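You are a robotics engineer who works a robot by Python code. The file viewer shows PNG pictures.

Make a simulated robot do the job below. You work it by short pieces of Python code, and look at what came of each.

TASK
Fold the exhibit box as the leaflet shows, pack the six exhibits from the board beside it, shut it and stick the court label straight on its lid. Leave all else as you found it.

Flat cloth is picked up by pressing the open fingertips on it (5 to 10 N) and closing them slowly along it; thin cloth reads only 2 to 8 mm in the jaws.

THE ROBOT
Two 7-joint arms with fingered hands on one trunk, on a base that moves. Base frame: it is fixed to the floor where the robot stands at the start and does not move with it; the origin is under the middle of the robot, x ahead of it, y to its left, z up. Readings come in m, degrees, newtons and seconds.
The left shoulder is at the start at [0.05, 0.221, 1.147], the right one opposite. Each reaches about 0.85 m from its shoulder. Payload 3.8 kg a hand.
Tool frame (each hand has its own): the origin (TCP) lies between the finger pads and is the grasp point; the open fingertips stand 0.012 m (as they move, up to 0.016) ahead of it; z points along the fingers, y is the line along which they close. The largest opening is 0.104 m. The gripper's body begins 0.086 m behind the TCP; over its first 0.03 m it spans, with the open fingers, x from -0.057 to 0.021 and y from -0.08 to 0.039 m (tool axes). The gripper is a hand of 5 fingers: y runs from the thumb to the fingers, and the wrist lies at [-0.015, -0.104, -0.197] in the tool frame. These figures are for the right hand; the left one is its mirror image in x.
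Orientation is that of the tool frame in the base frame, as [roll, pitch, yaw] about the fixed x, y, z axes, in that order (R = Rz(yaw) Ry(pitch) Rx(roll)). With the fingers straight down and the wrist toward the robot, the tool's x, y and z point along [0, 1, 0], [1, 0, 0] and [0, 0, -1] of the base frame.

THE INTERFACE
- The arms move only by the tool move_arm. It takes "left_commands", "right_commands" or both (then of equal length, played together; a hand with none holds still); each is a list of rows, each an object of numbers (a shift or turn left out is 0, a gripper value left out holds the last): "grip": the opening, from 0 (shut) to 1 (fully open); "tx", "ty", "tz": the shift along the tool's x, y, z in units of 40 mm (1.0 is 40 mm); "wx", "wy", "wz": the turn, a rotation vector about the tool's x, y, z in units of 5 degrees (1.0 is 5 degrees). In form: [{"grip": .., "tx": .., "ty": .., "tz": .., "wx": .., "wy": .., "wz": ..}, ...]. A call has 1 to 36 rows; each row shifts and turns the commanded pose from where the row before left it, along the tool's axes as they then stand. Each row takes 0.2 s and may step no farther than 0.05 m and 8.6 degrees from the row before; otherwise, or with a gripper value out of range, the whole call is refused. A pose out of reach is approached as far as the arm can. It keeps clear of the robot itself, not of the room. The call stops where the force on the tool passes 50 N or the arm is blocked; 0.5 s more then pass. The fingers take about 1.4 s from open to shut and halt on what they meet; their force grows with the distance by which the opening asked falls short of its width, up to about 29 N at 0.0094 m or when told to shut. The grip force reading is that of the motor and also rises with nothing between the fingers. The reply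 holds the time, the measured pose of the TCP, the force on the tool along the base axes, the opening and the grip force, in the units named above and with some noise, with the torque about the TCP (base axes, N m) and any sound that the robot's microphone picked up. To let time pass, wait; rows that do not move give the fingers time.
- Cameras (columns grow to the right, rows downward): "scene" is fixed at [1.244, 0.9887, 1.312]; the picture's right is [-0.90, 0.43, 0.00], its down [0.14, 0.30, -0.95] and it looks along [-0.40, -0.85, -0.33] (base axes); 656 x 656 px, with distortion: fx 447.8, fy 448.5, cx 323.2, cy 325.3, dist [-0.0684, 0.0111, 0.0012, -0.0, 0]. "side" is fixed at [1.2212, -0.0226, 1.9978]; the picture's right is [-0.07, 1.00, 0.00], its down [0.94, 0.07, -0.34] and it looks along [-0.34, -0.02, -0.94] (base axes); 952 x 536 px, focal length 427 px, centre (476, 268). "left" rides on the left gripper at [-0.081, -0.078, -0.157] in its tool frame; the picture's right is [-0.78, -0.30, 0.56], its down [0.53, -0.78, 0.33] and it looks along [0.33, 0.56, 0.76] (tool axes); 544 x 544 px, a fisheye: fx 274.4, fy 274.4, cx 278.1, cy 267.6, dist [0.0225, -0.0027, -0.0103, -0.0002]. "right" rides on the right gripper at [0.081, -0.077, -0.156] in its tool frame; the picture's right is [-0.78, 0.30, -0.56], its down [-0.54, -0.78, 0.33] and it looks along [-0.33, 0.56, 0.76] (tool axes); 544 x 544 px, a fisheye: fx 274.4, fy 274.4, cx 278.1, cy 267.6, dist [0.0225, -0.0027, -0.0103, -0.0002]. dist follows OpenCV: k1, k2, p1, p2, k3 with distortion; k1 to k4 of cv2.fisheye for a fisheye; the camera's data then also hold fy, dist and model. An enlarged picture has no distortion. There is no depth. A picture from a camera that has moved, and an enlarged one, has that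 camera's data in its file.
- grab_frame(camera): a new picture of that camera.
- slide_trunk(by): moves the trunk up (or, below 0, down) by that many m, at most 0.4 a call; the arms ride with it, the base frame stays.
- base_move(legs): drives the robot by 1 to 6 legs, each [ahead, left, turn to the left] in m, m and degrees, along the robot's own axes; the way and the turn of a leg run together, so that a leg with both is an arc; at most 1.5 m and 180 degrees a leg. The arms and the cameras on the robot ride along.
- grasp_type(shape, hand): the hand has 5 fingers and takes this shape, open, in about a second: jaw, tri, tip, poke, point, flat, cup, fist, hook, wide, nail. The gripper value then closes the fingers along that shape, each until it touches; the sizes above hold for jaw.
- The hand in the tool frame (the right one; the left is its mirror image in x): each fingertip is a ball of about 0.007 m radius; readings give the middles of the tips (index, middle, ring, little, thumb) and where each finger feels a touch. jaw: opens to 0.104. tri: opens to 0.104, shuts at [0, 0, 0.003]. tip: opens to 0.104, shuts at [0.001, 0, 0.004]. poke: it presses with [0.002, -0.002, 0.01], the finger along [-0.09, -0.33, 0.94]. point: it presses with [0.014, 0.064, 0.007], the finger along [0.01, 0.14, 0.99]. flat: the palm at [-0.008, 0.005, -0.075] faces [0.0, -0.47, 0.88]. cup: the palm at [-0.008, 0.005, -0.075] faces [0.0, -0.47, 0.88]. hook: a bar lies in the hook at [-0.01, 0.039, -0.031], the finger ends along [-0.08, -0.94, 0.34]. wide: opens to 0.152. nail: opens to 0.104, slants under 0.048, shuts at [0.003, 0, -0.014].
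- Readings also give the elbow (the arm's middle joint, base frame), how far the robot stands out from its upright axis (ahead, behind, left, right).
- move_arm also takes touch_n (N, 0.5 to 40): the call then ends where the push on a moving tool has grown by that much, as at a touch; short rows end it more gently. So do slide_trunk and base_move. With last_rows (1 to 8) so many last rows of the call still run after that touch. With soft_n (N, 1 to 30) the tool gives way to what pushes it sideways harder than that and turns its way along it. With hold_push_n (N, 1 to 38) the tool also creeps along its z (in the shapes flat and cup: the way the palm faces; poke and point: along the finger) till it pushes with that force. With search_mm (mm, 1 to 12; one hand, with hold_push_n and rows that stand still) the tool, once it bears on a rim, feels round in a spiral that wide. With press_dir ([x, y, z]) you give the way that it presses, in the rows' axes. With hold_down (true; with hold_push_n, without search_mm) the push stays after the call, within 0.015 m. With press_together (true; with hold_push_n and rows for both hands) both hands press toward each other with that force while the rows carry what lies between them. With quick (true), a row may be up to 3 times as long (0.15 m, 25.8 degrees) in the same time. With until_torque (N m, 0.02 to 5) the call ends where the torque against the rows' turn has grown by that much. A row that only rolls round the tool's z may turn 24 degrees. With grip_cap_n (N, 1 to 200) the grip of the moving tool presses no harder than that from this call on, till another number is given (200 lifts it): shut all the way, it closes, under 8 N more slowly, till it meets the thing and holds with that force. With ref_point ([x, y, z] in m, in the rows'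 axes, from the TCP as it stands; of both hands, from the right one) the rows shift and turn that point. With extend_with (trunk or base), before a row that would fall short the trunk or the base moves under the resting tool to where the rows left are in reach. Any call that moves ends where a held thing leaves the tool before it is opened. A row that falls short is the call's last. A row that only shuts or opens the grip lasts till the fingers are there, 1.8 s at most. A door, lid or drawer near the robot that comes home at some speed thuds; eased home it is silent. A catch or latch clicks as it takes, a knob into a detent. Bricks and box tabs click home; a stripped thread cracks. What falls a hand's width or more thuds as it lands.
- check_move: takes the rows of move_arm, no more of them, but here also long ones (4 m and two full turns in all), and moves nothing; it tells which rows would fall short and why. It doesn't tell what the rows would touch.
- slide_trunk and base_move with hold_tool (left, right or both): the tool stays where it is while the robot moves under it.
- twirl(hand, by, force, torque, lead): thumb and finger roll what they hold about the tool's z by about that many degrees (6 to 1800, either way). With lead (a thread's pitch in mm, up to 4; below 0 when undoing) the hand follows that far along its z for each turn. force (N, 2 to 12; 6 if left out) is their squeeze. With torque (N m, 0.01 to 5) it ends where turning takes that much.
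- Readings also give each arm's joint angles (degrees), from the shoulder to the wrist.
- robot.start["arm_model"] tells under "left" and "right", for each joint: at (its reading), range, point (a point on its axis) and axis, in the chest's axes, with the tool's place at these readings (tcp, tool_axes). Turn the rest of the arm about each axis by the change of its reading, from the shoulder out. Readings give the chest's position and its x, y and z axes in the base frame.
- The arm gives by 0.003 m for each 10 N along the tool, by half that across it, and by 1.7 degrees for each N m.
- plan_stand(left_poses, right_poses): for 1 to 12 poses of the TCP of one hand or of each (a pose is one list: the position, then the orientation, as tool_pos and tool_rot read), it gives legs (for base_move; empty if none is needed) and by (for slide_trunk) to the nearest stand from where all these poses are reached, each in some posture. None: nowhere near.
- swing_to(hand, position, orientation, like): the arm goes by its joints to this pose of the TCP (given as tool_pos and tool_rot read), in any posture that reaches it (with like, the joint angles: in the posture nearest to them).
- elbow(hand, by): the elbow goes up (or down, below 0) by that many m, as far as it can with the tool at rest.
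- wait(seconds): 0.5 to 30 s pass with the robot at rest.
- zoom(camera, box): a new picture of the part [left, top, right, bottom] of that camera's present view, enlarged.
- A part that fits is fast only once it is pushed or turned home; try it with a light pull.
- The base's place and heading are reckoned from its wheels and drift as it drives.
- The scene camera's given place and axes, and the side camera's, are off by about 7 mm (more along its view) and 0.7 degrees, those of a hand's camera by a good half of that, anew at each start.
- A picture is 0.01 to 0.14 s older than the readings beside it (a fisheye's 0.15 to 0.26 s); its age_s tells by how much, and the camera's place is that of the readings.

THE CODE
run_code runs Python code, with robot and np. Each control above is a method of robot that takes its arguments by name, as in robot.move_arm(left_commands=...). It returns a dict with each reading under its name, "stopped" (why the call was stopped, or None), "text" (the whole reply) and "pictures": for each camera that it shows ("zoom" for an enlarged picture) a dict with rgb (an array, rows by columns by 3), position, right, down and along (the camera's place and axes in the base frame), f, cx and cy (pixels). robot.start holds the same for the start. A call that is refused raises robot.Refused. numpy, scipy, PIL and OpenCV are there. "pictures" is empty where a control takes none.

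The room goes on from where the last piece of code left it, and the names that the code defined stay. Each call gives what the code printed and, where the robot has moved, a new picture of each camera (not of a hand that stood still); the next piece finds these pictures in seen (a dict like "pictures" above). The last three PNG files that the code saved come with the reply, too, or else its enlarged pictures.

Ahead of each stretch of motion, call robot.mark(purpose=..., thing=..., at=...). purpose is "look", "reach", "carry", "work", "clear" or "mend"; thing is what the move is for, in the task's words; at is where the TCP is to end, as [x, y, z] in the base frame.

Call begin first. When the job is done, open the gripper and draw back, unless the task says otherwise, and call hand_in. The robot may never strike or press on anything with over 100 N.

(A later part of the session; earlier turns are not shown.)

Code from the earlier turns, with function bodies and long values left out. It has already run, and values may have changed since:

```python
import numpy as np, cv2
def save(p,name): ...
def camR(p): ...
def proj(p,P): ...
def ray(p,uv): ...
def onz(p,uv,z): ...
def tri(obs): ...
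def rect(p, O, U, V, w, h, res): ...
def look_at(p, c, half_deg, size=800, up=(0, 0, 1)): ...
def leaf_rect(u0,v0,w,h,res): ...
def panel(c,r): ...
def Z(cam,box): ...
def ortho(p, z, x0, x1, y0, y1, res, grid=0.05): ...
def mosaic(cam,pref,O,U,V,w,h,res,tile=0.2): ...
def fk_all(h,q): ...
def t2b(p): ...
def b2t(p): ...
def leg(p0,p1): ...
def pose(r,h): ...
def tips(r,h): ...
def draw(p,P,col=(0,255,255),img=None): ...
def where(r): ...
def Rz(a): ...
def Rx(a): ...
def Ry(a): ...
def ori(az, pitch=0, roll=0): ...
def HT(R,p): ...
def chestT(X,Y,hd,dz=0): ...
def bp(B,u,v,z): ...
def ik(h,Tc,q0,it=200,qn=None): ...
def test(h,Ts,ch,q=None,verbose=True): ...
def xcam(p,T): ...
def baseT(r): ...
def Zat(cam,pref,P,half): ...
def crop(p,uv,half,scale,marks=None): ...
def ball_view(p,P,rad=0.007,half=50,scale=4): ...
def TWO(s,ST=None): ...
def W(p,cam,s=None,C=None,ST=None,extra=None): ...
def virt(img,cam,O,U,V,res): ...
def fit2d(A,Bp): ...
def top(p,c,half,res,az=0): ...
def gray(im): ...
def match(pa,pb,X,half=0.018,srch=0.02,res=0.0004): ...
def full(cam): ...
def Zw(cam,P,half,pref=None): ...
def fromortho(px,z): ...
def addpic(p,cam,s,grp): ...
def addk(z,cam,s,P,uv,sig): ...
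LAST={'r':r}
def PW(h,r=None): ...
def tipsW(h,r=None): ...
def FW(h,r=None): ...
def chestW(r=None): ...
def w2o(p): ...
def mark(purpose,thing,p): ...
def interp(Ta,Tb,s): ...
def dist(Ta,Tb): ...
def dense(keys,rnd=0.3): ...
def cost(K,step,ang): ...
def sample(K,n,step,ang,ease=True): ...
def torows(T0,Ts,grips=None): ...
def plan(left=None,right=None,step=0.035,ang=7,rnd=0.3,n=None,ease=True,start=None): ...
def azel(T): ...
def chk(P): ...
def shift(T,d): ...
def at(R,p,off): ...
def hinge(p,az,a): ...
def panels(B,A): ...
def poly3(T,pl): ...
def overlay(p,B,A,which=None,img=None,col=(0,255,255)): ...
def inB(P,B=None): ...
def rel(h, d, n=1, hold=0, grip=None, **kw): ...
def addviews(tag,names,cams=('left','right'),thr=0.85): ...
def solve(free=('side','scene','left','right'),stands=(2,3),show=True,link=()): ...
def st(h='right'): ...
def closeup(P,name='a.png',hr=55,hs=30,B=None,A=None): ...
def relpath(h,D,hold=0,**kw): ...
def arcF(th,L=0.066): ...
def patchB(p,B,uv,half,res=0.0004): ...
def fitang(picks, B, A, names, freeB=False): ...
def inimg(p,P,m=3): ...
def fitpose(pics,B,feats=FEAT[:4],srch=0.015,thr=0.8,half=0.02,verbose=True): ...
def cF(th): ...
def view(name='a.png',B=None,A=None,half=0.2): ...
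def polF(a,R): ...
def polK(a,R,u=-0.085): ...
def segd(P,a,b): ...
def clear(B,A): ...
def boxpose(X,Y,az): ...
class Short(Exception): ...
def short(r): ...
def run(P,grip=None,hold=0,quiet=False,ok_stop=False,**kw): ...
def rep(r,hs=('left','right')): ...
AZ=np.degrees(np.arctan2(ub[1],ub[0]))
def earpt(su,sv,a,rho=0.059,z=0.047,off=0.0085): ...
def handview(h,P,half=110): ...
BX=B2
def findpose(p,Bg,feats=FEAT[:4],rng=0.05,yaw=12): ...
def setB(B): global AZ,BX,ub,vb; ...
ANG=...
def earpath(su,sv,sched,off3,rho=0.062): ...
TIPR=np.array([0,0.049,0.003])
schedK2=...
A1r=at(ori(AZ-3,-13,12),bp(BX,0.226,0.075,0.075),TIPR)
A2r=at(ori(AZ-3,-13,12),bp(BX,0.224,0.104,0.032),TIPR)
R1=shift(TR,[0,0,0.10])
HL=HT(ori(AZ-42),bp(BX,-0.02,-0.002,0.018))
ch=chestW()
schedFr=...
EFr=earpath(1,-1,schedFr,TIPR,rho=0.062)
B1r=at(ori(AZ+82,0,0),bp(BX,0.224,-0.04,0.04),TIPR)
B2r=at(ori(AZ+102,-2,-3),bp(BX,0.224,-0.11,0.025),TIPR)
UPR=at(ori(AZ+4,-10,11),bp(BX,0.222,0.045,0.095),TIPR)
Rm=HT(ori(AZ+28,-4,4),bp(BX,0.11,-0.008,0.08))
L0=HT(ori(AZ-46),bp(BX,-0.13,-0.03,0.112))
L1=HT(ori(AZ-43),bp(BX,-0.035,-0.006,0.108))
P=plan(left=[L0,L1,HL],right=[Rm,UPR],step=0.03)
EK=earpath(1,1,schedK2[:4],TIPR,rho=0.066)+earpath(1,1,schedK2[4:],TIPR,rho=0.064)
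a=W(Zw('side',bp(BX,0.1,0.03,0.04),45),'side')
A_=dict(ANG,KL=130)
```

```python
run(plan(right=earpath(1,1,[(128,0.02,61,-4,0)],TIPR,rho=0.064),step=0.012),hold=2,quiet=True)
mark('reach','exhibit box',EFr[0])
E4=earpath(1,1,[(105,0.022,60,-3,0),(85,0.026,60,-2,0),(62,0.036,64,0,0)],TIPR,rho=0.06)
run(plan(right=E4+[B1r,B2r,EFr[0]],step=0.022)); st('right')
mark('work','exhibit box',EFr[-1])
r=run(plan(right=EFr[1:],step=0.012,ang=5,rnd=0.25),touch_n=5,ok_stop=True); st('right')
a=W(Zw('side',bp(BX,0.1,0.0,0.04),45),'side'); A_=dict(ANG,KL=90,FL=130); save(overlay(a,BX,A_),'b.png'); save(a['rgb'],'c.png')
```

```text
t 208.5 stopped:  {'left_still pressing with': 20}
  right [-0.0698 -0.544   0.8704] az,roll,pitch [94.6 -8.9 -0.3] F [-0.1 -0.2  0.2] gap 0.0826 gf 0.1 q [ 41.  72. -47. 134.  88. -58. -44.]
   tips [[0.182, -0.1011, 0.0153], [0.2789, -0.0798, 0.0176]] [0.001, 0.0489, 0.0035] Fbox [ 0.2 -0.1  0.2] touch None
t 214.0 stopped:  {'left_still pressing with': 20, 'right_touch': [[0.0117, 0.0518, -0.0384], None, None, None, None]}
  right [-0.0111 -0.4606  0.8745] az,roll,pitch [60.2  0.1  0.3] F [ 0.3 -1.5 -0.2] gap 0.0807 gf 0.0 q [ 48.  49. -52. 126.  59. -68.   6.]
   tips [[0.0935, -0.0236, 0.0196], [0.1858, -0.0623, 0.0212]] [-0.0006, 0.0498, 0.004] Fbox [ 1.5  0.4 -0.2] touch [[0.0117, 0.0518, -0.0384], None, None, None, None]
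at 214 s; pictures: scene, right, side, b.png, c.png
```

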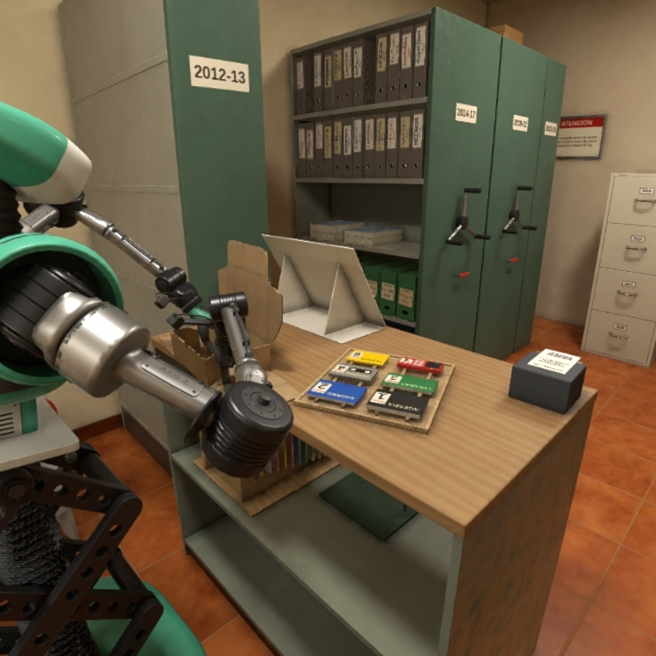

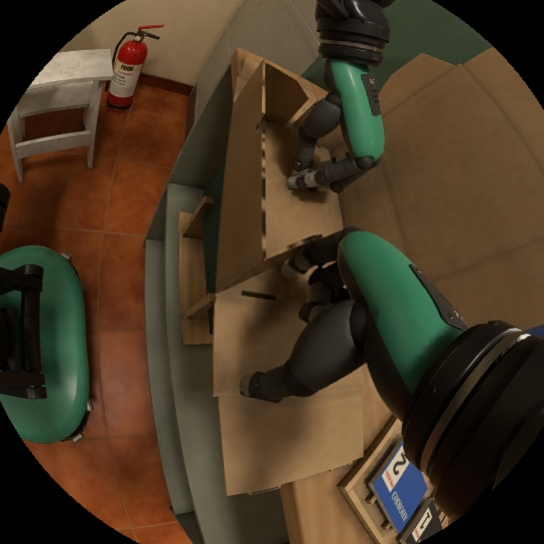

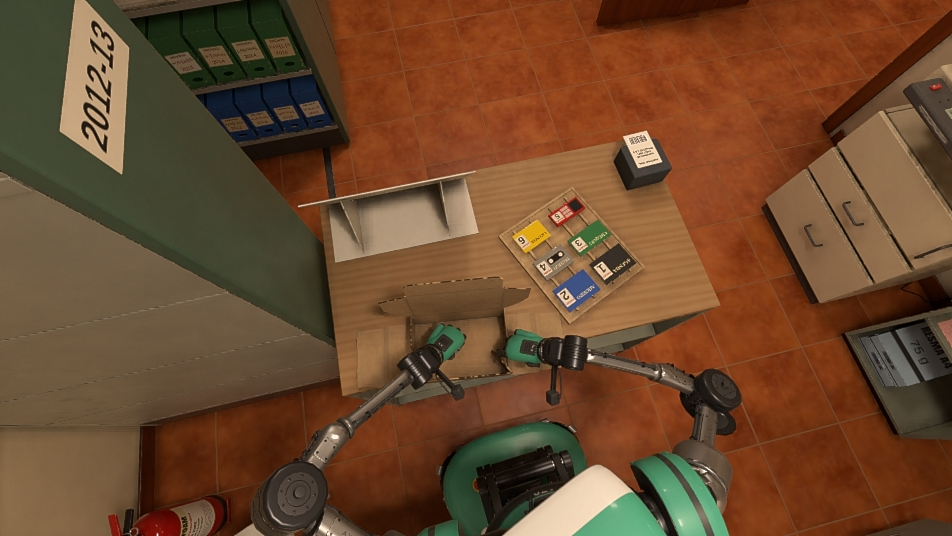

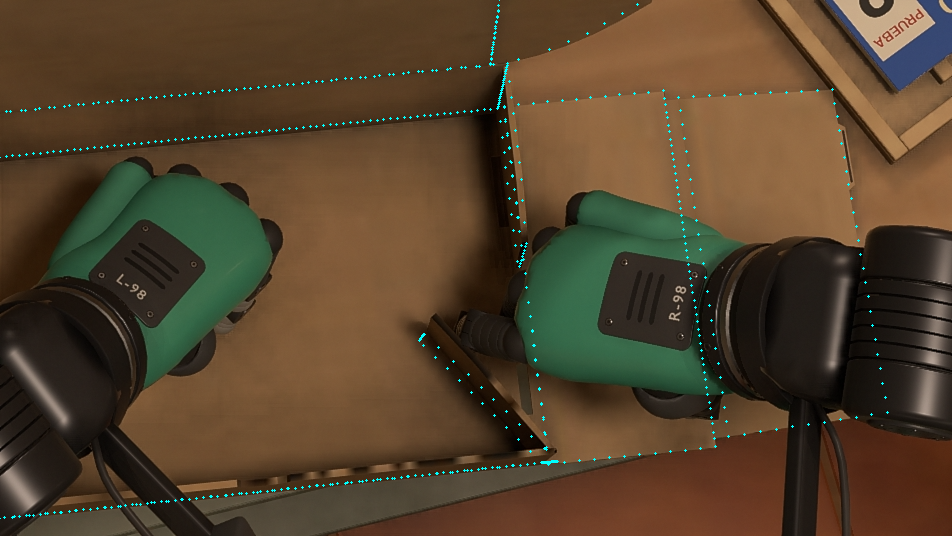

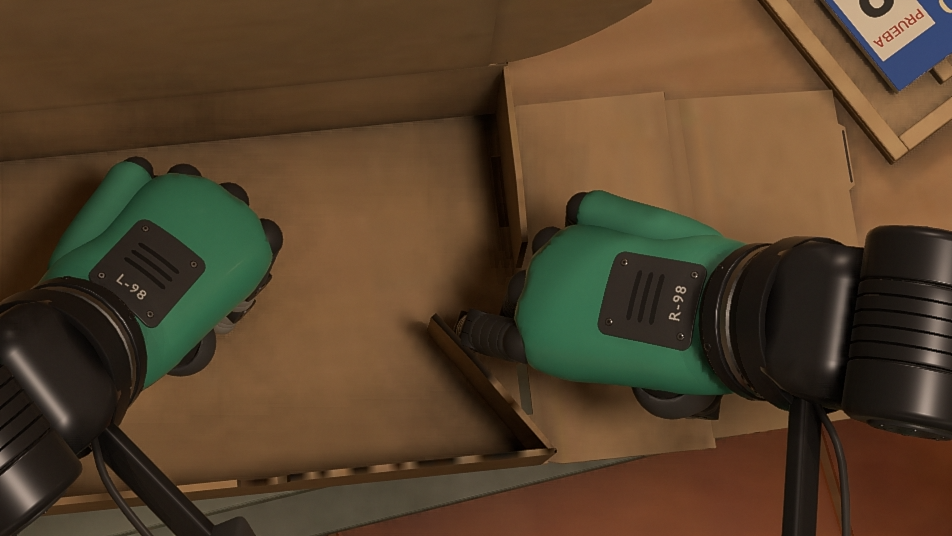

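```python
run(plan(right=earpath(1,-1,[(129.5,0.02,68,0,0)],TIPR,rho=0.062),step=0.012),hold=2,quiet=True)
mark('clear','exhibit box',earpt(1,-1,55,0.07,0.05))
E4=earpath(1,-1,[(105,0.022,68,0,0),(85,0.028,68,2,0),(62,0.045,68,8,0)],TIPR,rho=0.062)
run(plan(right=E4,step=0.02)); st('right')
a=W(Zw('side',bp(BX,0.1,0.0,0.04),45),'side'); ANG.update(KL=90,FL=88); save(overlay(a,BX,ANG),'b.png'); save(a['rgb'],'c.png')

def sidetip(th,be,r=0.05,off=0.0095):
    t=np.radians(th); b=np.radians(be)
    C=0.074*np.array([-np.cos(t),np.sin(t)])+0.0065*np.array([-np.cos(t+b/2),np.sin(t+b/2)])
    d=np.array([-np.cos(t+b),np.sin(t+b)]); n=np.array([-np.sin(t+b),-np.cos(t+b)])
    return C+r*d+off*n
def sidepose(su,sz,v,az,p,g):
    # index tip at (s,z), v ; g = distance between the tips' middles
    R=ori(AZ+su*az,p,0); return at(R,bp(BX,su*(0.124-sz[0]),v,sz[1]),[su*0.006,g/2,0.003])
def gripof(g): return float(np.clip((g-0.015)/0.104,0,1))
SCH=[(0,0,-0.064,55,75,0.09),(20,15,-0.062,60,68,0.09),(45,38,-0.055,70,60,0.09),(70,42,-0.038,84,57,0.095),(90,45,-0.025,90,55,0.1)]
SK=[sidepose(1,sidetip(th,be,0.047),v,az,p,g) for th,be,v,az,p,g in SCH]
S0=sidepose(1,(-0.126,-0.02),-0.066,55,75,0.09)
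Sm=sidepose(1,(-0.165,-0.02),-0.098,55,73,0.09)
Sa=sidepose(1,(-0.155,0.045),-0.115,60,45,0.09)
q=np.array(LAST['r']['right_joint angles'])
o=test('right',[Sa,Sm,S0]+SK,chestW(),q)
for T in [Sa,Sm,S0]+SK:
    pts=np.array([[0.006,0.045,0.003],[-0.028,0.046,0],[-0.043,0.045,-0.017],[0,-0.045,0.003],[0.081,-0.077,-0.156]])@T[:3,:3].T+T[:3,3]
    print(np.round(pts[:,[0,2]],3).tolist())
chk(plan(right=[Sa,Sm,S0]+SK))
```

```text
t 216.3 stopped:  {'left_still pressing with': 20}
  right [-0.0253 -0.5231  0.895 ] az,roll,pitch [60.6 -0.2  7.7] F [ 0.3  0.4 -0.4] gap 0.0814 gf 0.0 q [ 38.  70. -42. 135.  72. -50.  -2.]
   tips [[0.1567, -0.0305, 0.0467], [0.2492, -0.0676, 0.0353]] [0.0002, 0.05, 0.0038] Fbox [-0.5  0.3 -0.4] touch None
r err 0.0000 [ 10. 108. -67. 135.  56.  48.  -5.] marg 9 el [-0.34 -0.93  1.21] wr [-0.23 -0.8   0.93]
r err 0.0000 [ -2.  70. -56.  99.  39.  73.  -1.] marg 42 el [-0.36 -0.91  1.02] wr [-0.23 -0.79  0.75]
r err 0.0000 [ -1.  61. -50.  96.  34.  67.   3.] marg 48 el [-0.36 -0.89  0.99] wr [-0.19 -0.75  0.74]
r err 0.0000 [ -1.  63. -49.  99.  35.  66.   2.] marg 45 el [-0.36 -0.9   0.99] wr [-0.19 -0.75  0.75]
r err 0.0000 [  3.  79. -52. 115.  43.  57.   2.] marg 29 el [-0.34 -0.93  1.07] wr [-0.17 -0.77  0.84]
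r err 0.0000 [ 13.  85. -48. 125.  37.  40.  19.] marg 19 el [-0.33 -0.93  1.1 ] wr [-0.13 -0.74  0.93]
r err 0.0000 [ 24.  69. -42. 116.  -7.  37.  65.] marg 28 el [-0.3  -0.91  1.04] wr [-0.04 -0.71  0.96]
r err 0.0000 [ 31.  55. -43. 108. -29.  41.  84.] marg 36 el [-0.26 -0.87  0.99] wr [ 0.   -0.67  0.96]
[[-0.101, 0.896], [-0.075, 0.899], [-0.07, 0.91], [-0.135, 0.833], [-0.281, 0.922]]
[[-0.085, 0.831], [-0.062, 0.833], [-0.062, 0.837], [-0.098, 0.745], [-0.267, 0.761]]
[[-0.048, 0.831], [-0.025, 0.833], [-0.025, 0.836], [-0.06, 0.744], [-0.229, 0.755]]
[[-0.047, 0.842], [-0.023, 0.843], [-0.023, 0.847], [-0.058, 0.755], [-0.227, 0.765]]
[[-0.043, 0.899], [-0.018, 0.901], [-0.016, 0.906], [-0.059, 0.815], [-0.221, 0.845]]
[[-0.03, 0.955], [-0.001, 0.957], [0.005, 0.965], [-0.046, 0.877], [-0.188, 0.929]]
[[-0.007, 0.972], [0.026, 0.975], [0.037, 0.983], [-0.012, 0.897], [-0.126, 0.957]]
[[0.012, 0.967], [0.046, 0.97], [0.059, 0.979], [0.011, 0.893], [-0.088, 0.958]]
right: every row is in reach
right fingertips at the last pose, as now bent (base frame): [[1.005, 0.007, 0.97], [0.989, 0.078, 0.955], [0.972, 0.085, 0.957], [0.961, 0.09, 0.96], [0.999, 0.065, 0.889]]
at 216 s; pictures: scene, right, side, b.png, c.png
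```

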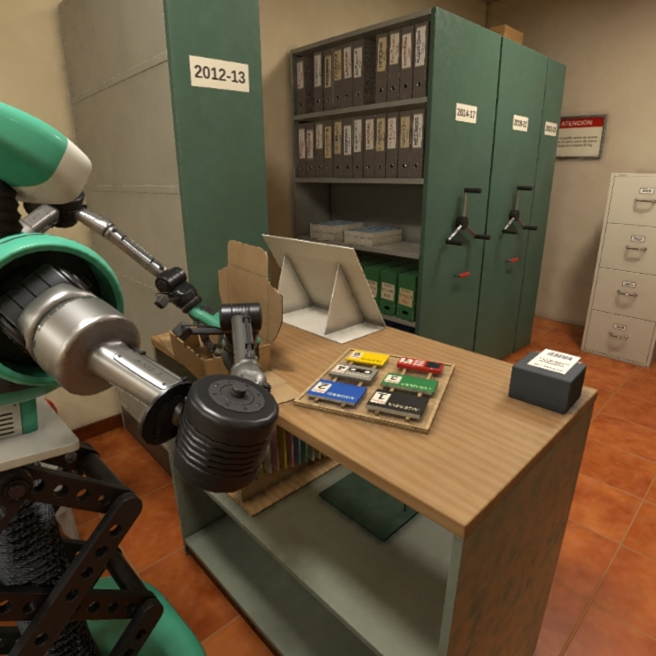

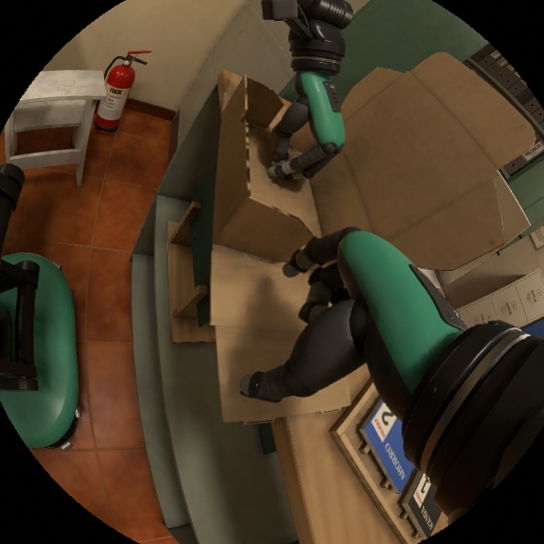

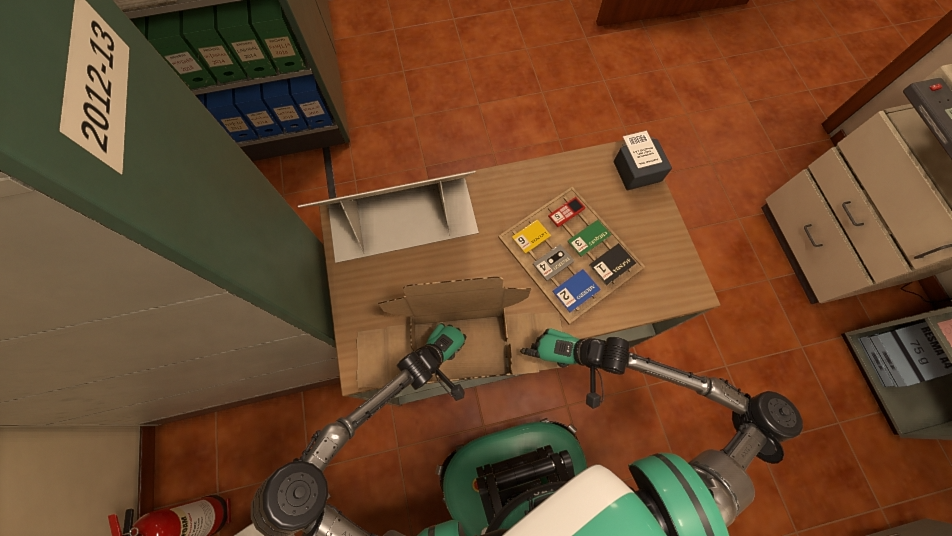

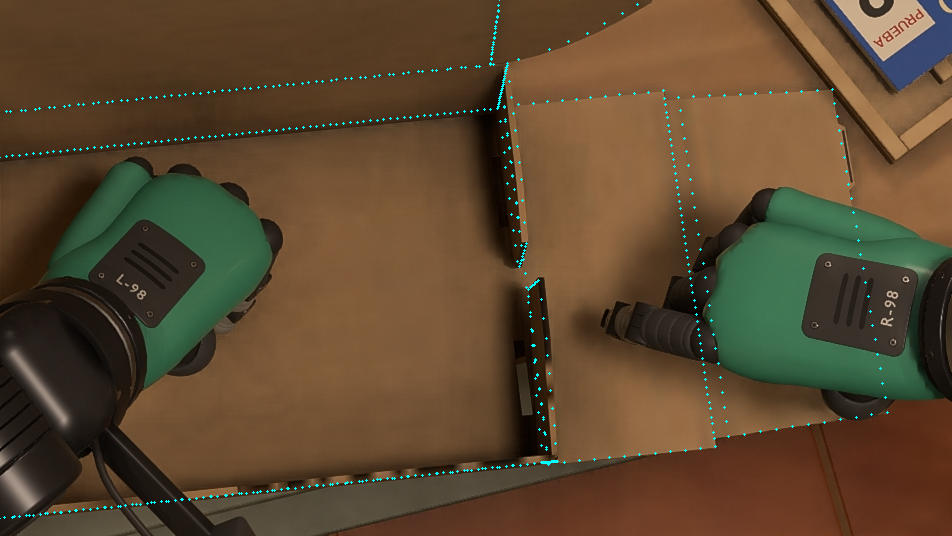

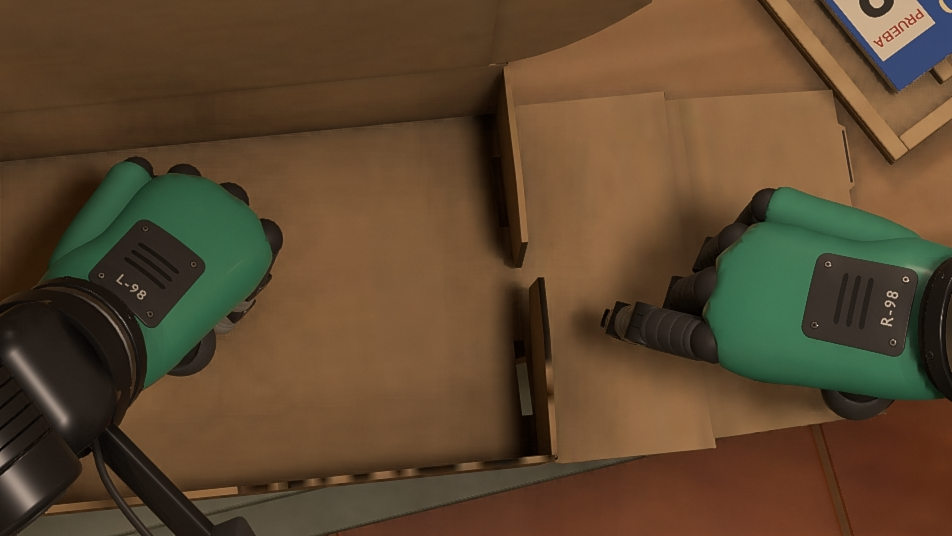

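```python
mark('reach','exhibit box',S0)
LAST['r']=robot.grasp_type(shape='jaw',hand='right')
Sb=sidepose(1,(-0.10,0.06),-0.085,66,24,0.09)
Sa=sidepose(1,(-0.165,0.035),-0.108,58,55,0.09)
P=plan(right=[Sb,Sa,Sm,S0],step=0.03)
run(P,grip={'right':gripof(0.09)}); st('right'); print(np.round(inB(tipsW('right')),3), np.round(tipsW('right'),3))
z=handview('right',bp(BX,0.24,-0.04,0.0),110); save(overlay(z,BX,ANG,['RL','SL','PL']),'a.png')
b=Zw('scene',bp(BX,0.2,-0.04,0.03),70); save(b['rgb'],'b.png')
```

```text
t 221.2 stopped:  {'left_still pressing with': 20}
  right [-0.054 -0.583  0.788] az,roll,pitch [47.6  0.1 74.9] F [-0.6 -0.6  0.4] gap 0.0732 gf 0.0 q [ -22.    6.   14.   96.  136.  -72. -122.]
   tips [[0.2507, -0.0658, -0.021], [0.2737, -0.0748, -0.107]] [0.0059, 0.0446, 0.0035] Fbox [ 0.7 -0.5  0.4] touch None
[[ 0.251 -0.066 -0.021]
 [ 0.26  -0.052 -0.021]
 [ 0.272 -0.04  -0.018]
 [ 0.292 -0.035 -0.015]
 [ 0.274 -0.075 -0.107]] [[-0.048 -0.568  0.83 ]
 [-0.035 -0.579  0.83 ]
 [-0.026 -0.592  0.834]
 [-0.023 -0.613  0.837]
 [-0.06  -0.59   0.744]]
at 221 s; pictures: scene, right, side, a.png, b.png
```

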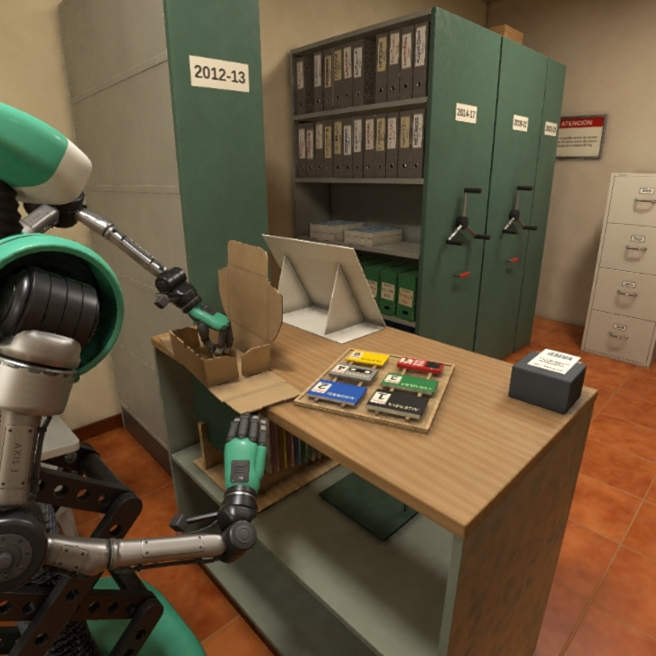

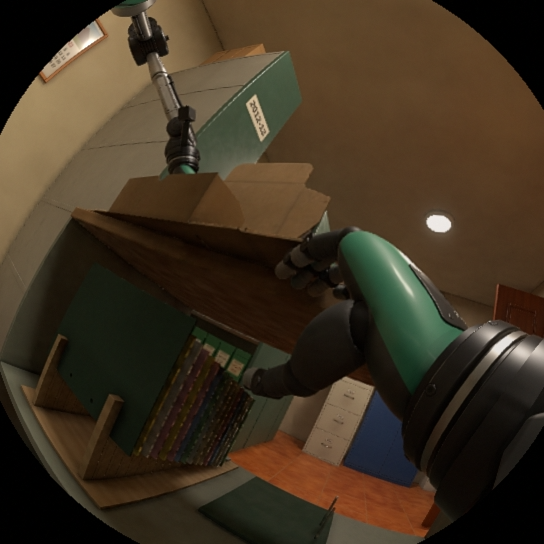

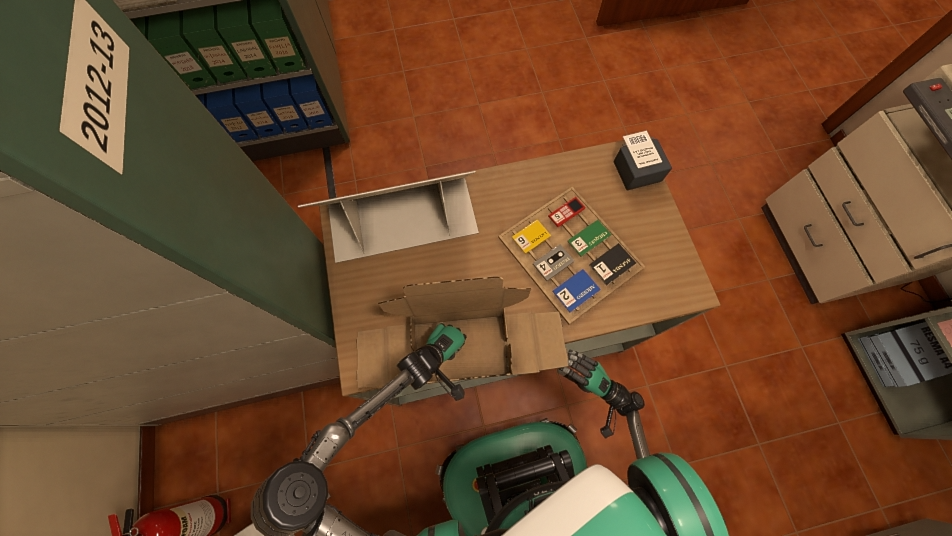

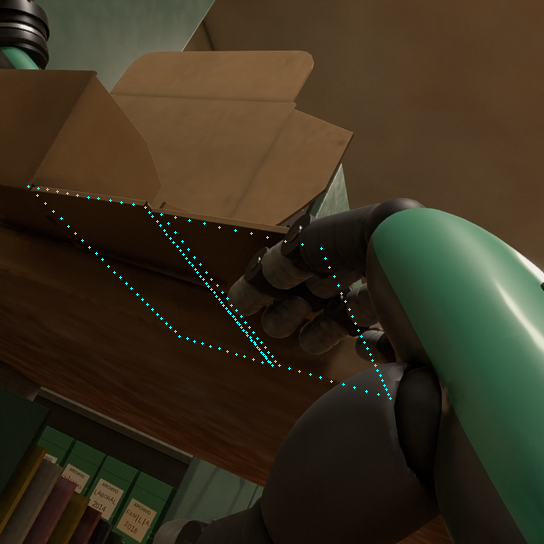

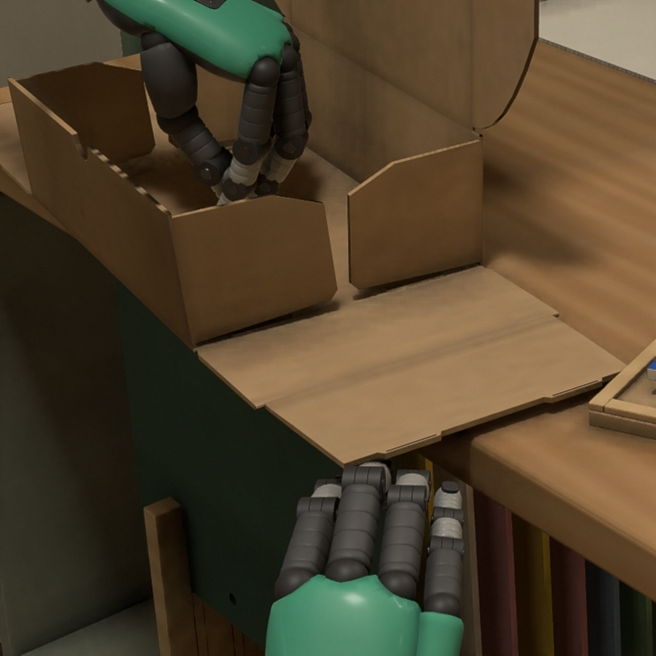

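```python
def rollkeys(su,sch,v=-0.025,r=0.05,az=90,th=90):
    K=[];G=[]
    for be,p in sch:
        sz=sidetip(th,be,r); g=(sz[0]+0.0095)/np.cos(np.radians(p)); K.append(sidepose(su,sz,v,az,p,g)); G.append(g)
    return K,G
RS=[(68,51),(90,38),(112,24),(135,11),(158,3),(180,0)]
RK,RG=rollkeys(1,RS); print(np.round(RG,4)); print([np.round(sidetip(90,b),4).tolist() for b,_ in RS])
SK=[sidepose(1,sidetip(th,be,0.047),v,az,p,0.09) for th,be,v,az,p,g in SCH]
chk(plan(right=SK+RK))
_=test('right',SK+RK,chestW(),np.array(LAST['r']['right_joint angles']))
```

```text
[0.0889 0.0813 0.0709 0.0587 0.0435 0.0255]
[[0.0464, 0.1069], [0.0546, 0.0881], [0.0553, 0.0677], [0.0481, 0.0478], [0.0339, 0.0324], [0.016, 0.024]]
right: every row is in reach
right fingertips at the last pose, as now bent (base frame): [[1.013, -0.012, 0.875], [0.996, -0.013, 0.875], [0.981, -0.016, 0.879], [0.965, -0.018, 0.893], [0.998, 0.077, 0.876]]
r err 0.0000 [ -21.    1.   18.   99.  130.  -74. -118.] marg 24 el [-0.48 -0.67  0.88] wr [-0.19 -0.75  0.75]
r err 0.0000 [ -24.    6.   19.  115.  123.  -66. -102.] marg 29 el [-0.49 -0.69  0.89] wr [-0.17 -0.77  0.84]
r err 0.0000 [-18.  18.  13. 125. 113. -59. -81.] marg 19 el [-0.45 -0.75  0.89] wr [-0.13 -0.74  0.93]
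r err 0.0000 [  1.  28.  -0. 117. 114. -61. -73.] marg 27 el [-0.36 -0.78  0.89] wr [-0.04 -0.71  0.96]
r err 0.0000 [ 14.  28. -12. 109. 113. -61. -72.] marg 35 el [-0.3  -0.78  0.89] wr [ 0.   -0.67  0.96]
r err 0.0000 [ 17.  31. -17. 109. 110. -57. -69.] marg 35 el [-0.29 -0.79  0.9 ] wr [ 0.   -0.65  0.97]
r err 0.0000 [ 25.  38. -25. 112. 100. -55. -55.] marg 32 el [-0.26 -0.81  0.93] wr [ 0.01 -0.63  1.01]
r err 0.0000 [ 36.  40. -34. 114.  87. -60. -40.] marg 30 el [-0.22 -0.82  0.95] wr [ 0.01 -0.6   1.04]
r err 0.0000 [ 44.  38. -41. 113.  78. -69. -30.] marg 31 el [-0.19 -0.8   0.97] wr [ 0.01 -0.57  1.07]
r err 0.0000 [ 49.  37. -45. 112.  74. -75. -26.] marg 32 el [-0.18 -0.8   0.98] wr [ 0.02 -0.55  1.08]
r err 0.0000 [ 50.  37. -46. 112.  73. -76. -25.] marg 32 el [-0.18 -0.8   0.98] wr [ 0.02 -0.55  1.08]
at 221 s; pictures: scene, side
```

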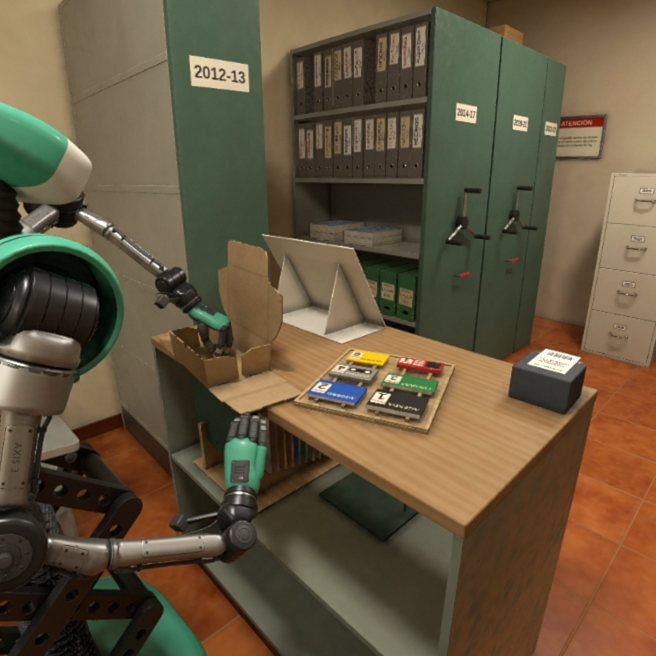

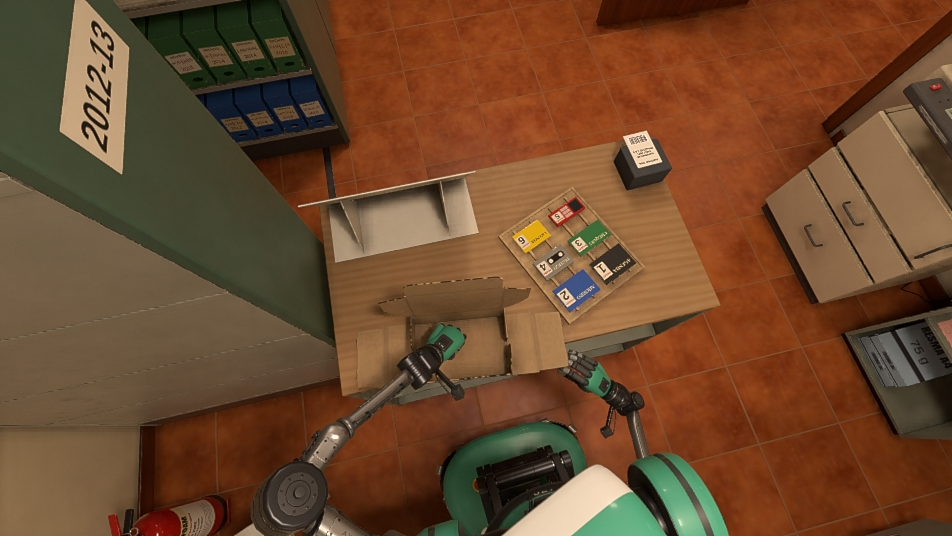

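```python
mark('work','exhibit box',SK[-1])
run(plan(right=SK[1:3],step=0.014,rnd=0.3)); st('right')
A_=dict(ANG,SL=45,PL=19,RL=19)
z=handview('right',bp(BX,0.17,0.0,0.07),150); save(overlay(z,BX,A_,['RL','SL','PL']),'a.png')
b=W(Zw('scene',bp(BX,0.16,-0.0,0.07),70),'scene'); save(overlay(b,BX,A_,['RL','SL','PL']),'b.png')
```

```text
t 224.2 stopped:  {'left_still pressing with': 20, 'right_touch': [[0.0094, 0.0474, 0.0112], None, None, None, None]}
  right [-0.0366 -0.5368  0.9184] az,roll,pitch [62.4  0.1 60.1] F [-0.5 -1.2 -1. ] gap 0.0728 gf 0.0 q [-21.  30.  10. 125. 124. -49. -87.]
   tips [[0.1925, -0.0552, 0.1038], [0.237, -0.0653, 0.0271]] [0.0059, 0.0443, 0.0036] Fbox [ 1.3 -0.3 -1. ] touch [[0.0094, 0.0474, 0.0112], None, None, None, None]
at 224 s; pictures: scene, right, side, a.png, b.png
```

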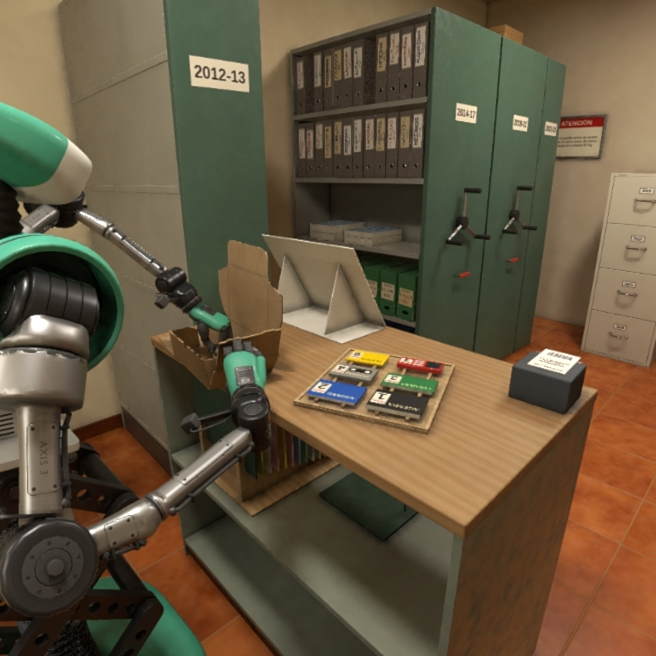

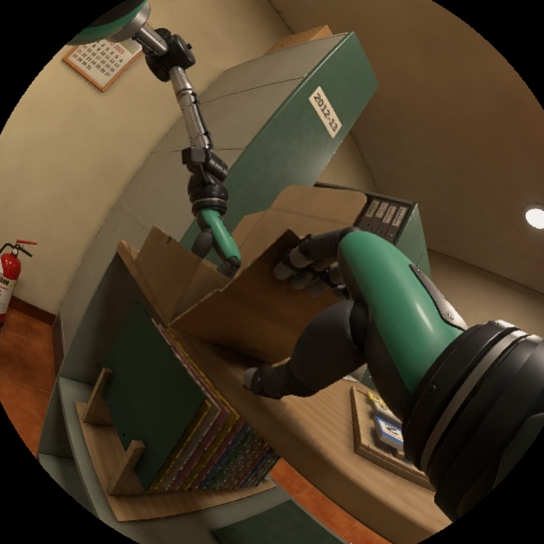

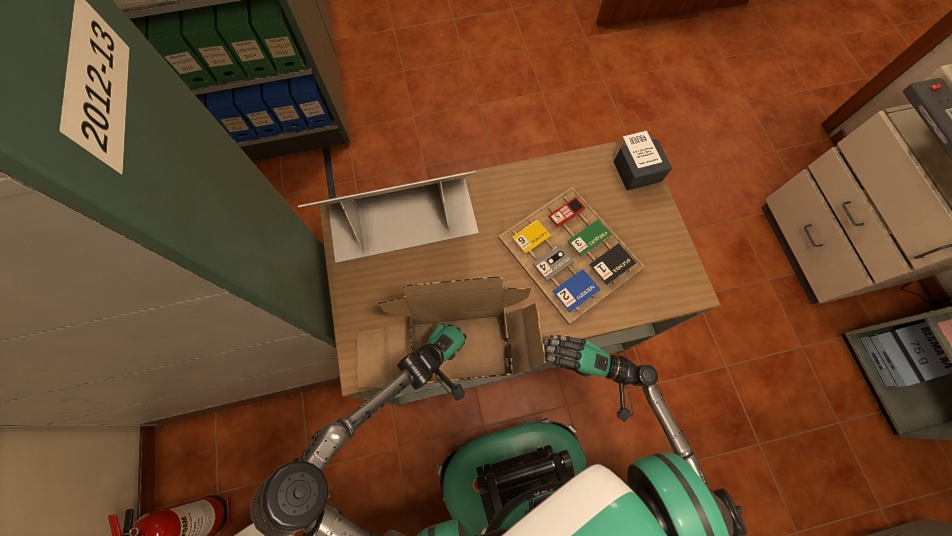

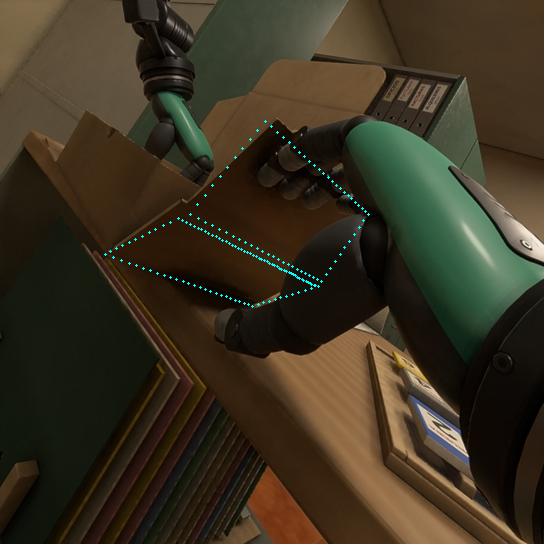

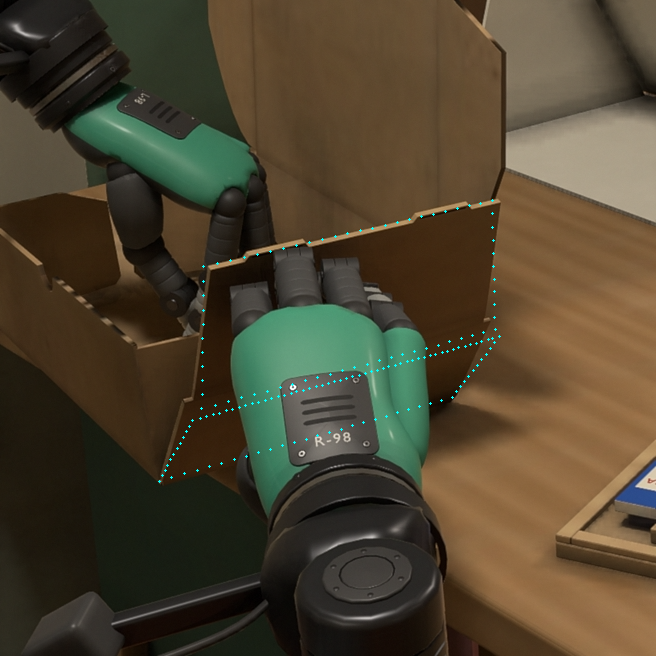

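```python
r=run(plan(right=SK[3:],step=0.012,rnd=0.3),touch_n=6,ok_stop=True); st('right')
A_=dict(ANG,SL=90,PL=22,RL=22)
z=handview('right',bp(BX,0.12,0.0,0.07),150); save(overlay(z,BX,A_,['RL','SL','PL']),'a.png')
b=W(Zw('scene',bp(BX,0.13,-0.0,0.07),70),'scene'); save(overlay(b,BX,A_,['RL','SL','PL']),'b.png')
a=W(Zw('side',bp(BX,0.1,0.0,0.06),45),'side'); save(overlay(a,BX,A_,['RL','SL','PL']),'c.png')
```

```text
t 228.9 stopped:  {'left_still pressing with': 20, 'right_touch': [None, [-0.0077, 0.0453, 0.0124], None, None, None]}
  right [ 0.0153 -0.4509  0.9351] az,roll,pitch [82.4 -0.3 55.1] F [-0.7 -1.9  2.2] gap 0.0725 gf 0.1 q [ 15.  34. -15. 109. 119. -56. -75.]
   tips [[0.0979, -0.0242, 0.1181], [0.1497, -0.018, 0.0457]] [0.0059, 0.0443, 0.0036] Fbox [ 2.  -0.4  2.2] touch [None, [-0.0077, 0.0453, 0.0124], None, None, None]
at 229 s; pictures: scene, right, side, a.png, b.png, c.png
```

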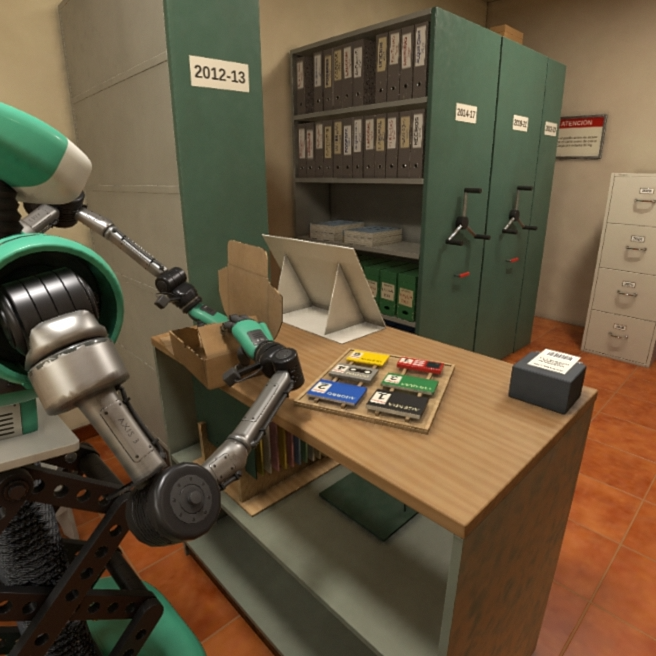

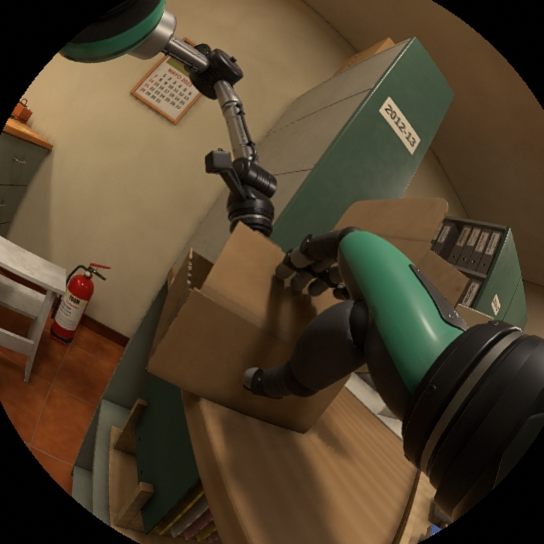

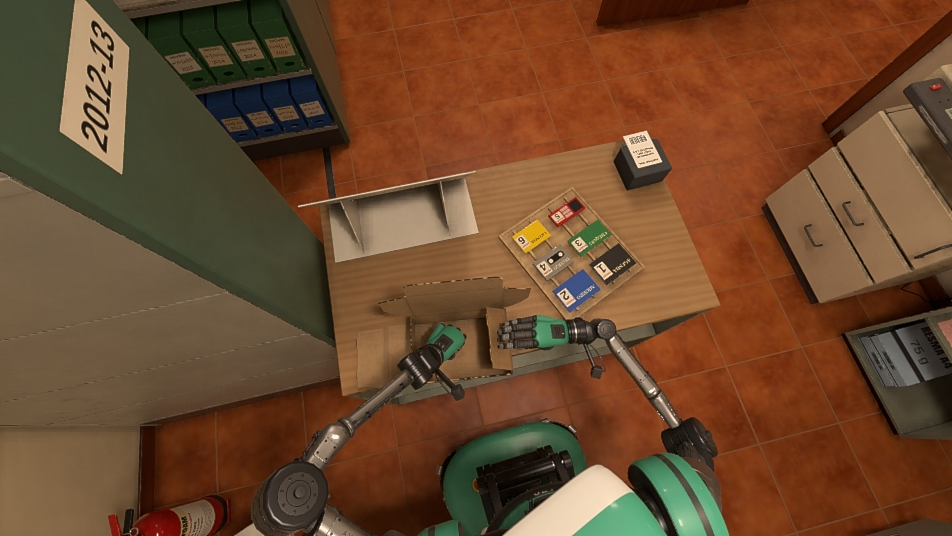

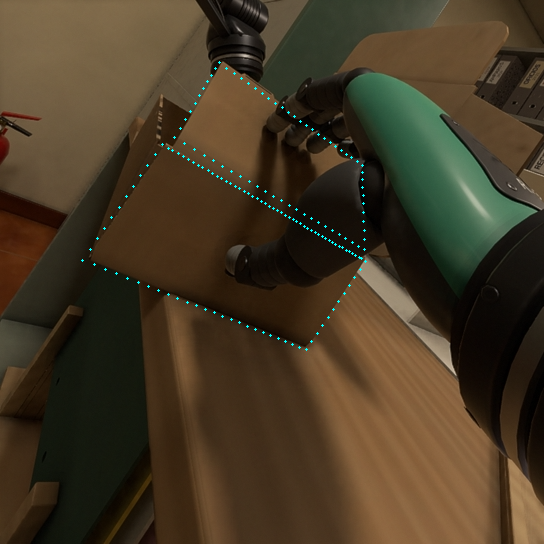

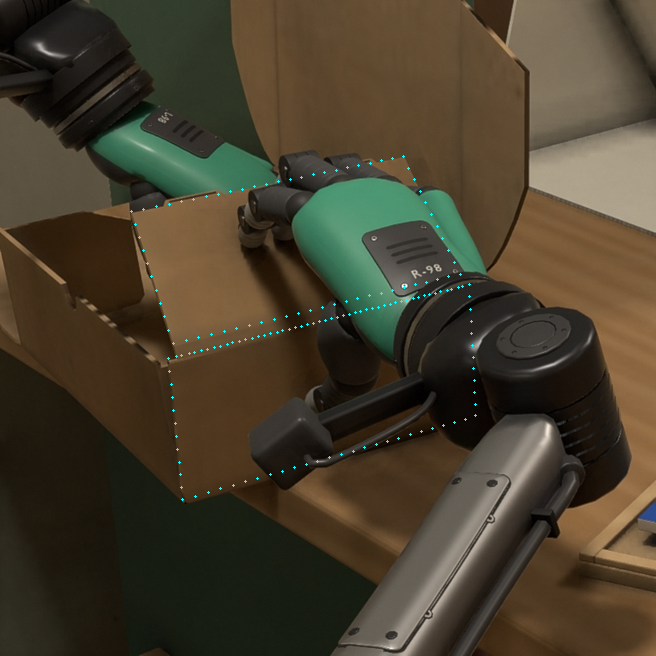

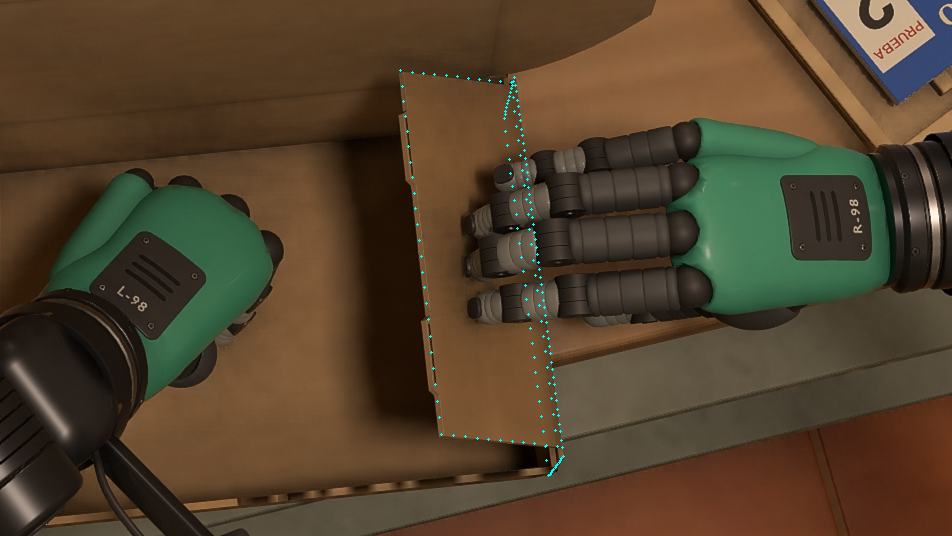

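```python
def rollrows(su,b0,b1,n,v=-0.025,r0=0.047,r1=0.05):
    bs=np.linspace(b0,b1,n+1)[1:]; K=[];G=[]
    for be in bs:
        p=np.interp(be,[45,68,90,112,135,158,180],[55,50,38,24,11,3,0]); r=np.interp(be,[45,90],[r0,r1])
        sz=sidetip(90,be,r); g=min(0.09,(sz[0]+0.0095)/np.cos(np.radians(p)))
        K.append(sidepose(su,sz,v,90,p,g)); G.append(g)
    return K,G
K,G=rollrows(1,45,152,14); print(np.round(G,4))
gs=[];last=0.09
for g in G:
    if abs(g-last)>=0.0032: gs.append(gripof(g)); last=g
    else: gs.append(None)
mark('work','exhibit box',RK[-1])
r=run({'right':(PW('right'),K)},grip={'right':gs},touch_n=10,ok_stop=True); st('right')
A_=dict(ANG,SL=90,PL=76,RL=76)
z=handview('right',bp(BX,0.11,0.0,0.04),130); save(overlay(z,BX,A_,['RL','SL','PL']),'a.png')
z=handview('left',bp(BX,0.11,0.0,0.04),90); save(overlay(z,BX,A_,['RL','SL','PL']),'b.png')
a=W(Zw('side',bp(BX,0.1,0.0,0.06),45),'side'); save(overlay(a,BX,A_,['RL','SL','PL']),'c.png')
```

```text
[0.0743 0.0802 0.0849 0.0842 0.0829 0.081  0.0775 0.0738 0.0701 0.0663
 0.0621 0.0577 0.053  0.0479]
t 232.7 stopped:  {'left_still pressing with': 20, 'right_touch': [[0.0062, 0.0218, 0.0054], None, [-0.027, 0.0202, 0.0038], None, [-0.0003, -0.0168, 0.0033]]}
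  right [ 0.0161 -0.4328  0.8885] az,roll,pitch [82.4  0.   5.1] F [-0.1  0.9  2.5] gap 0.0407 gf 5.6 q [ 49.  39. -46. 112.  76. -71. -26.]
   tips [[0.0821, -0.0258, 0.0368], [0.1317, -0.0198, 0.033]] [0.0061, 0.026, 0.0028] Fbox [-0.9 -0.2  2.5] touch [[0.0062, 0.0218, 0.0054], None, [-0.027, 0.0202, 0.0038], None, [-0.0003, -0.0168, 0.0033]]
at 233 s; pictures: scene, right, side, a.png, b.png, c.png
```

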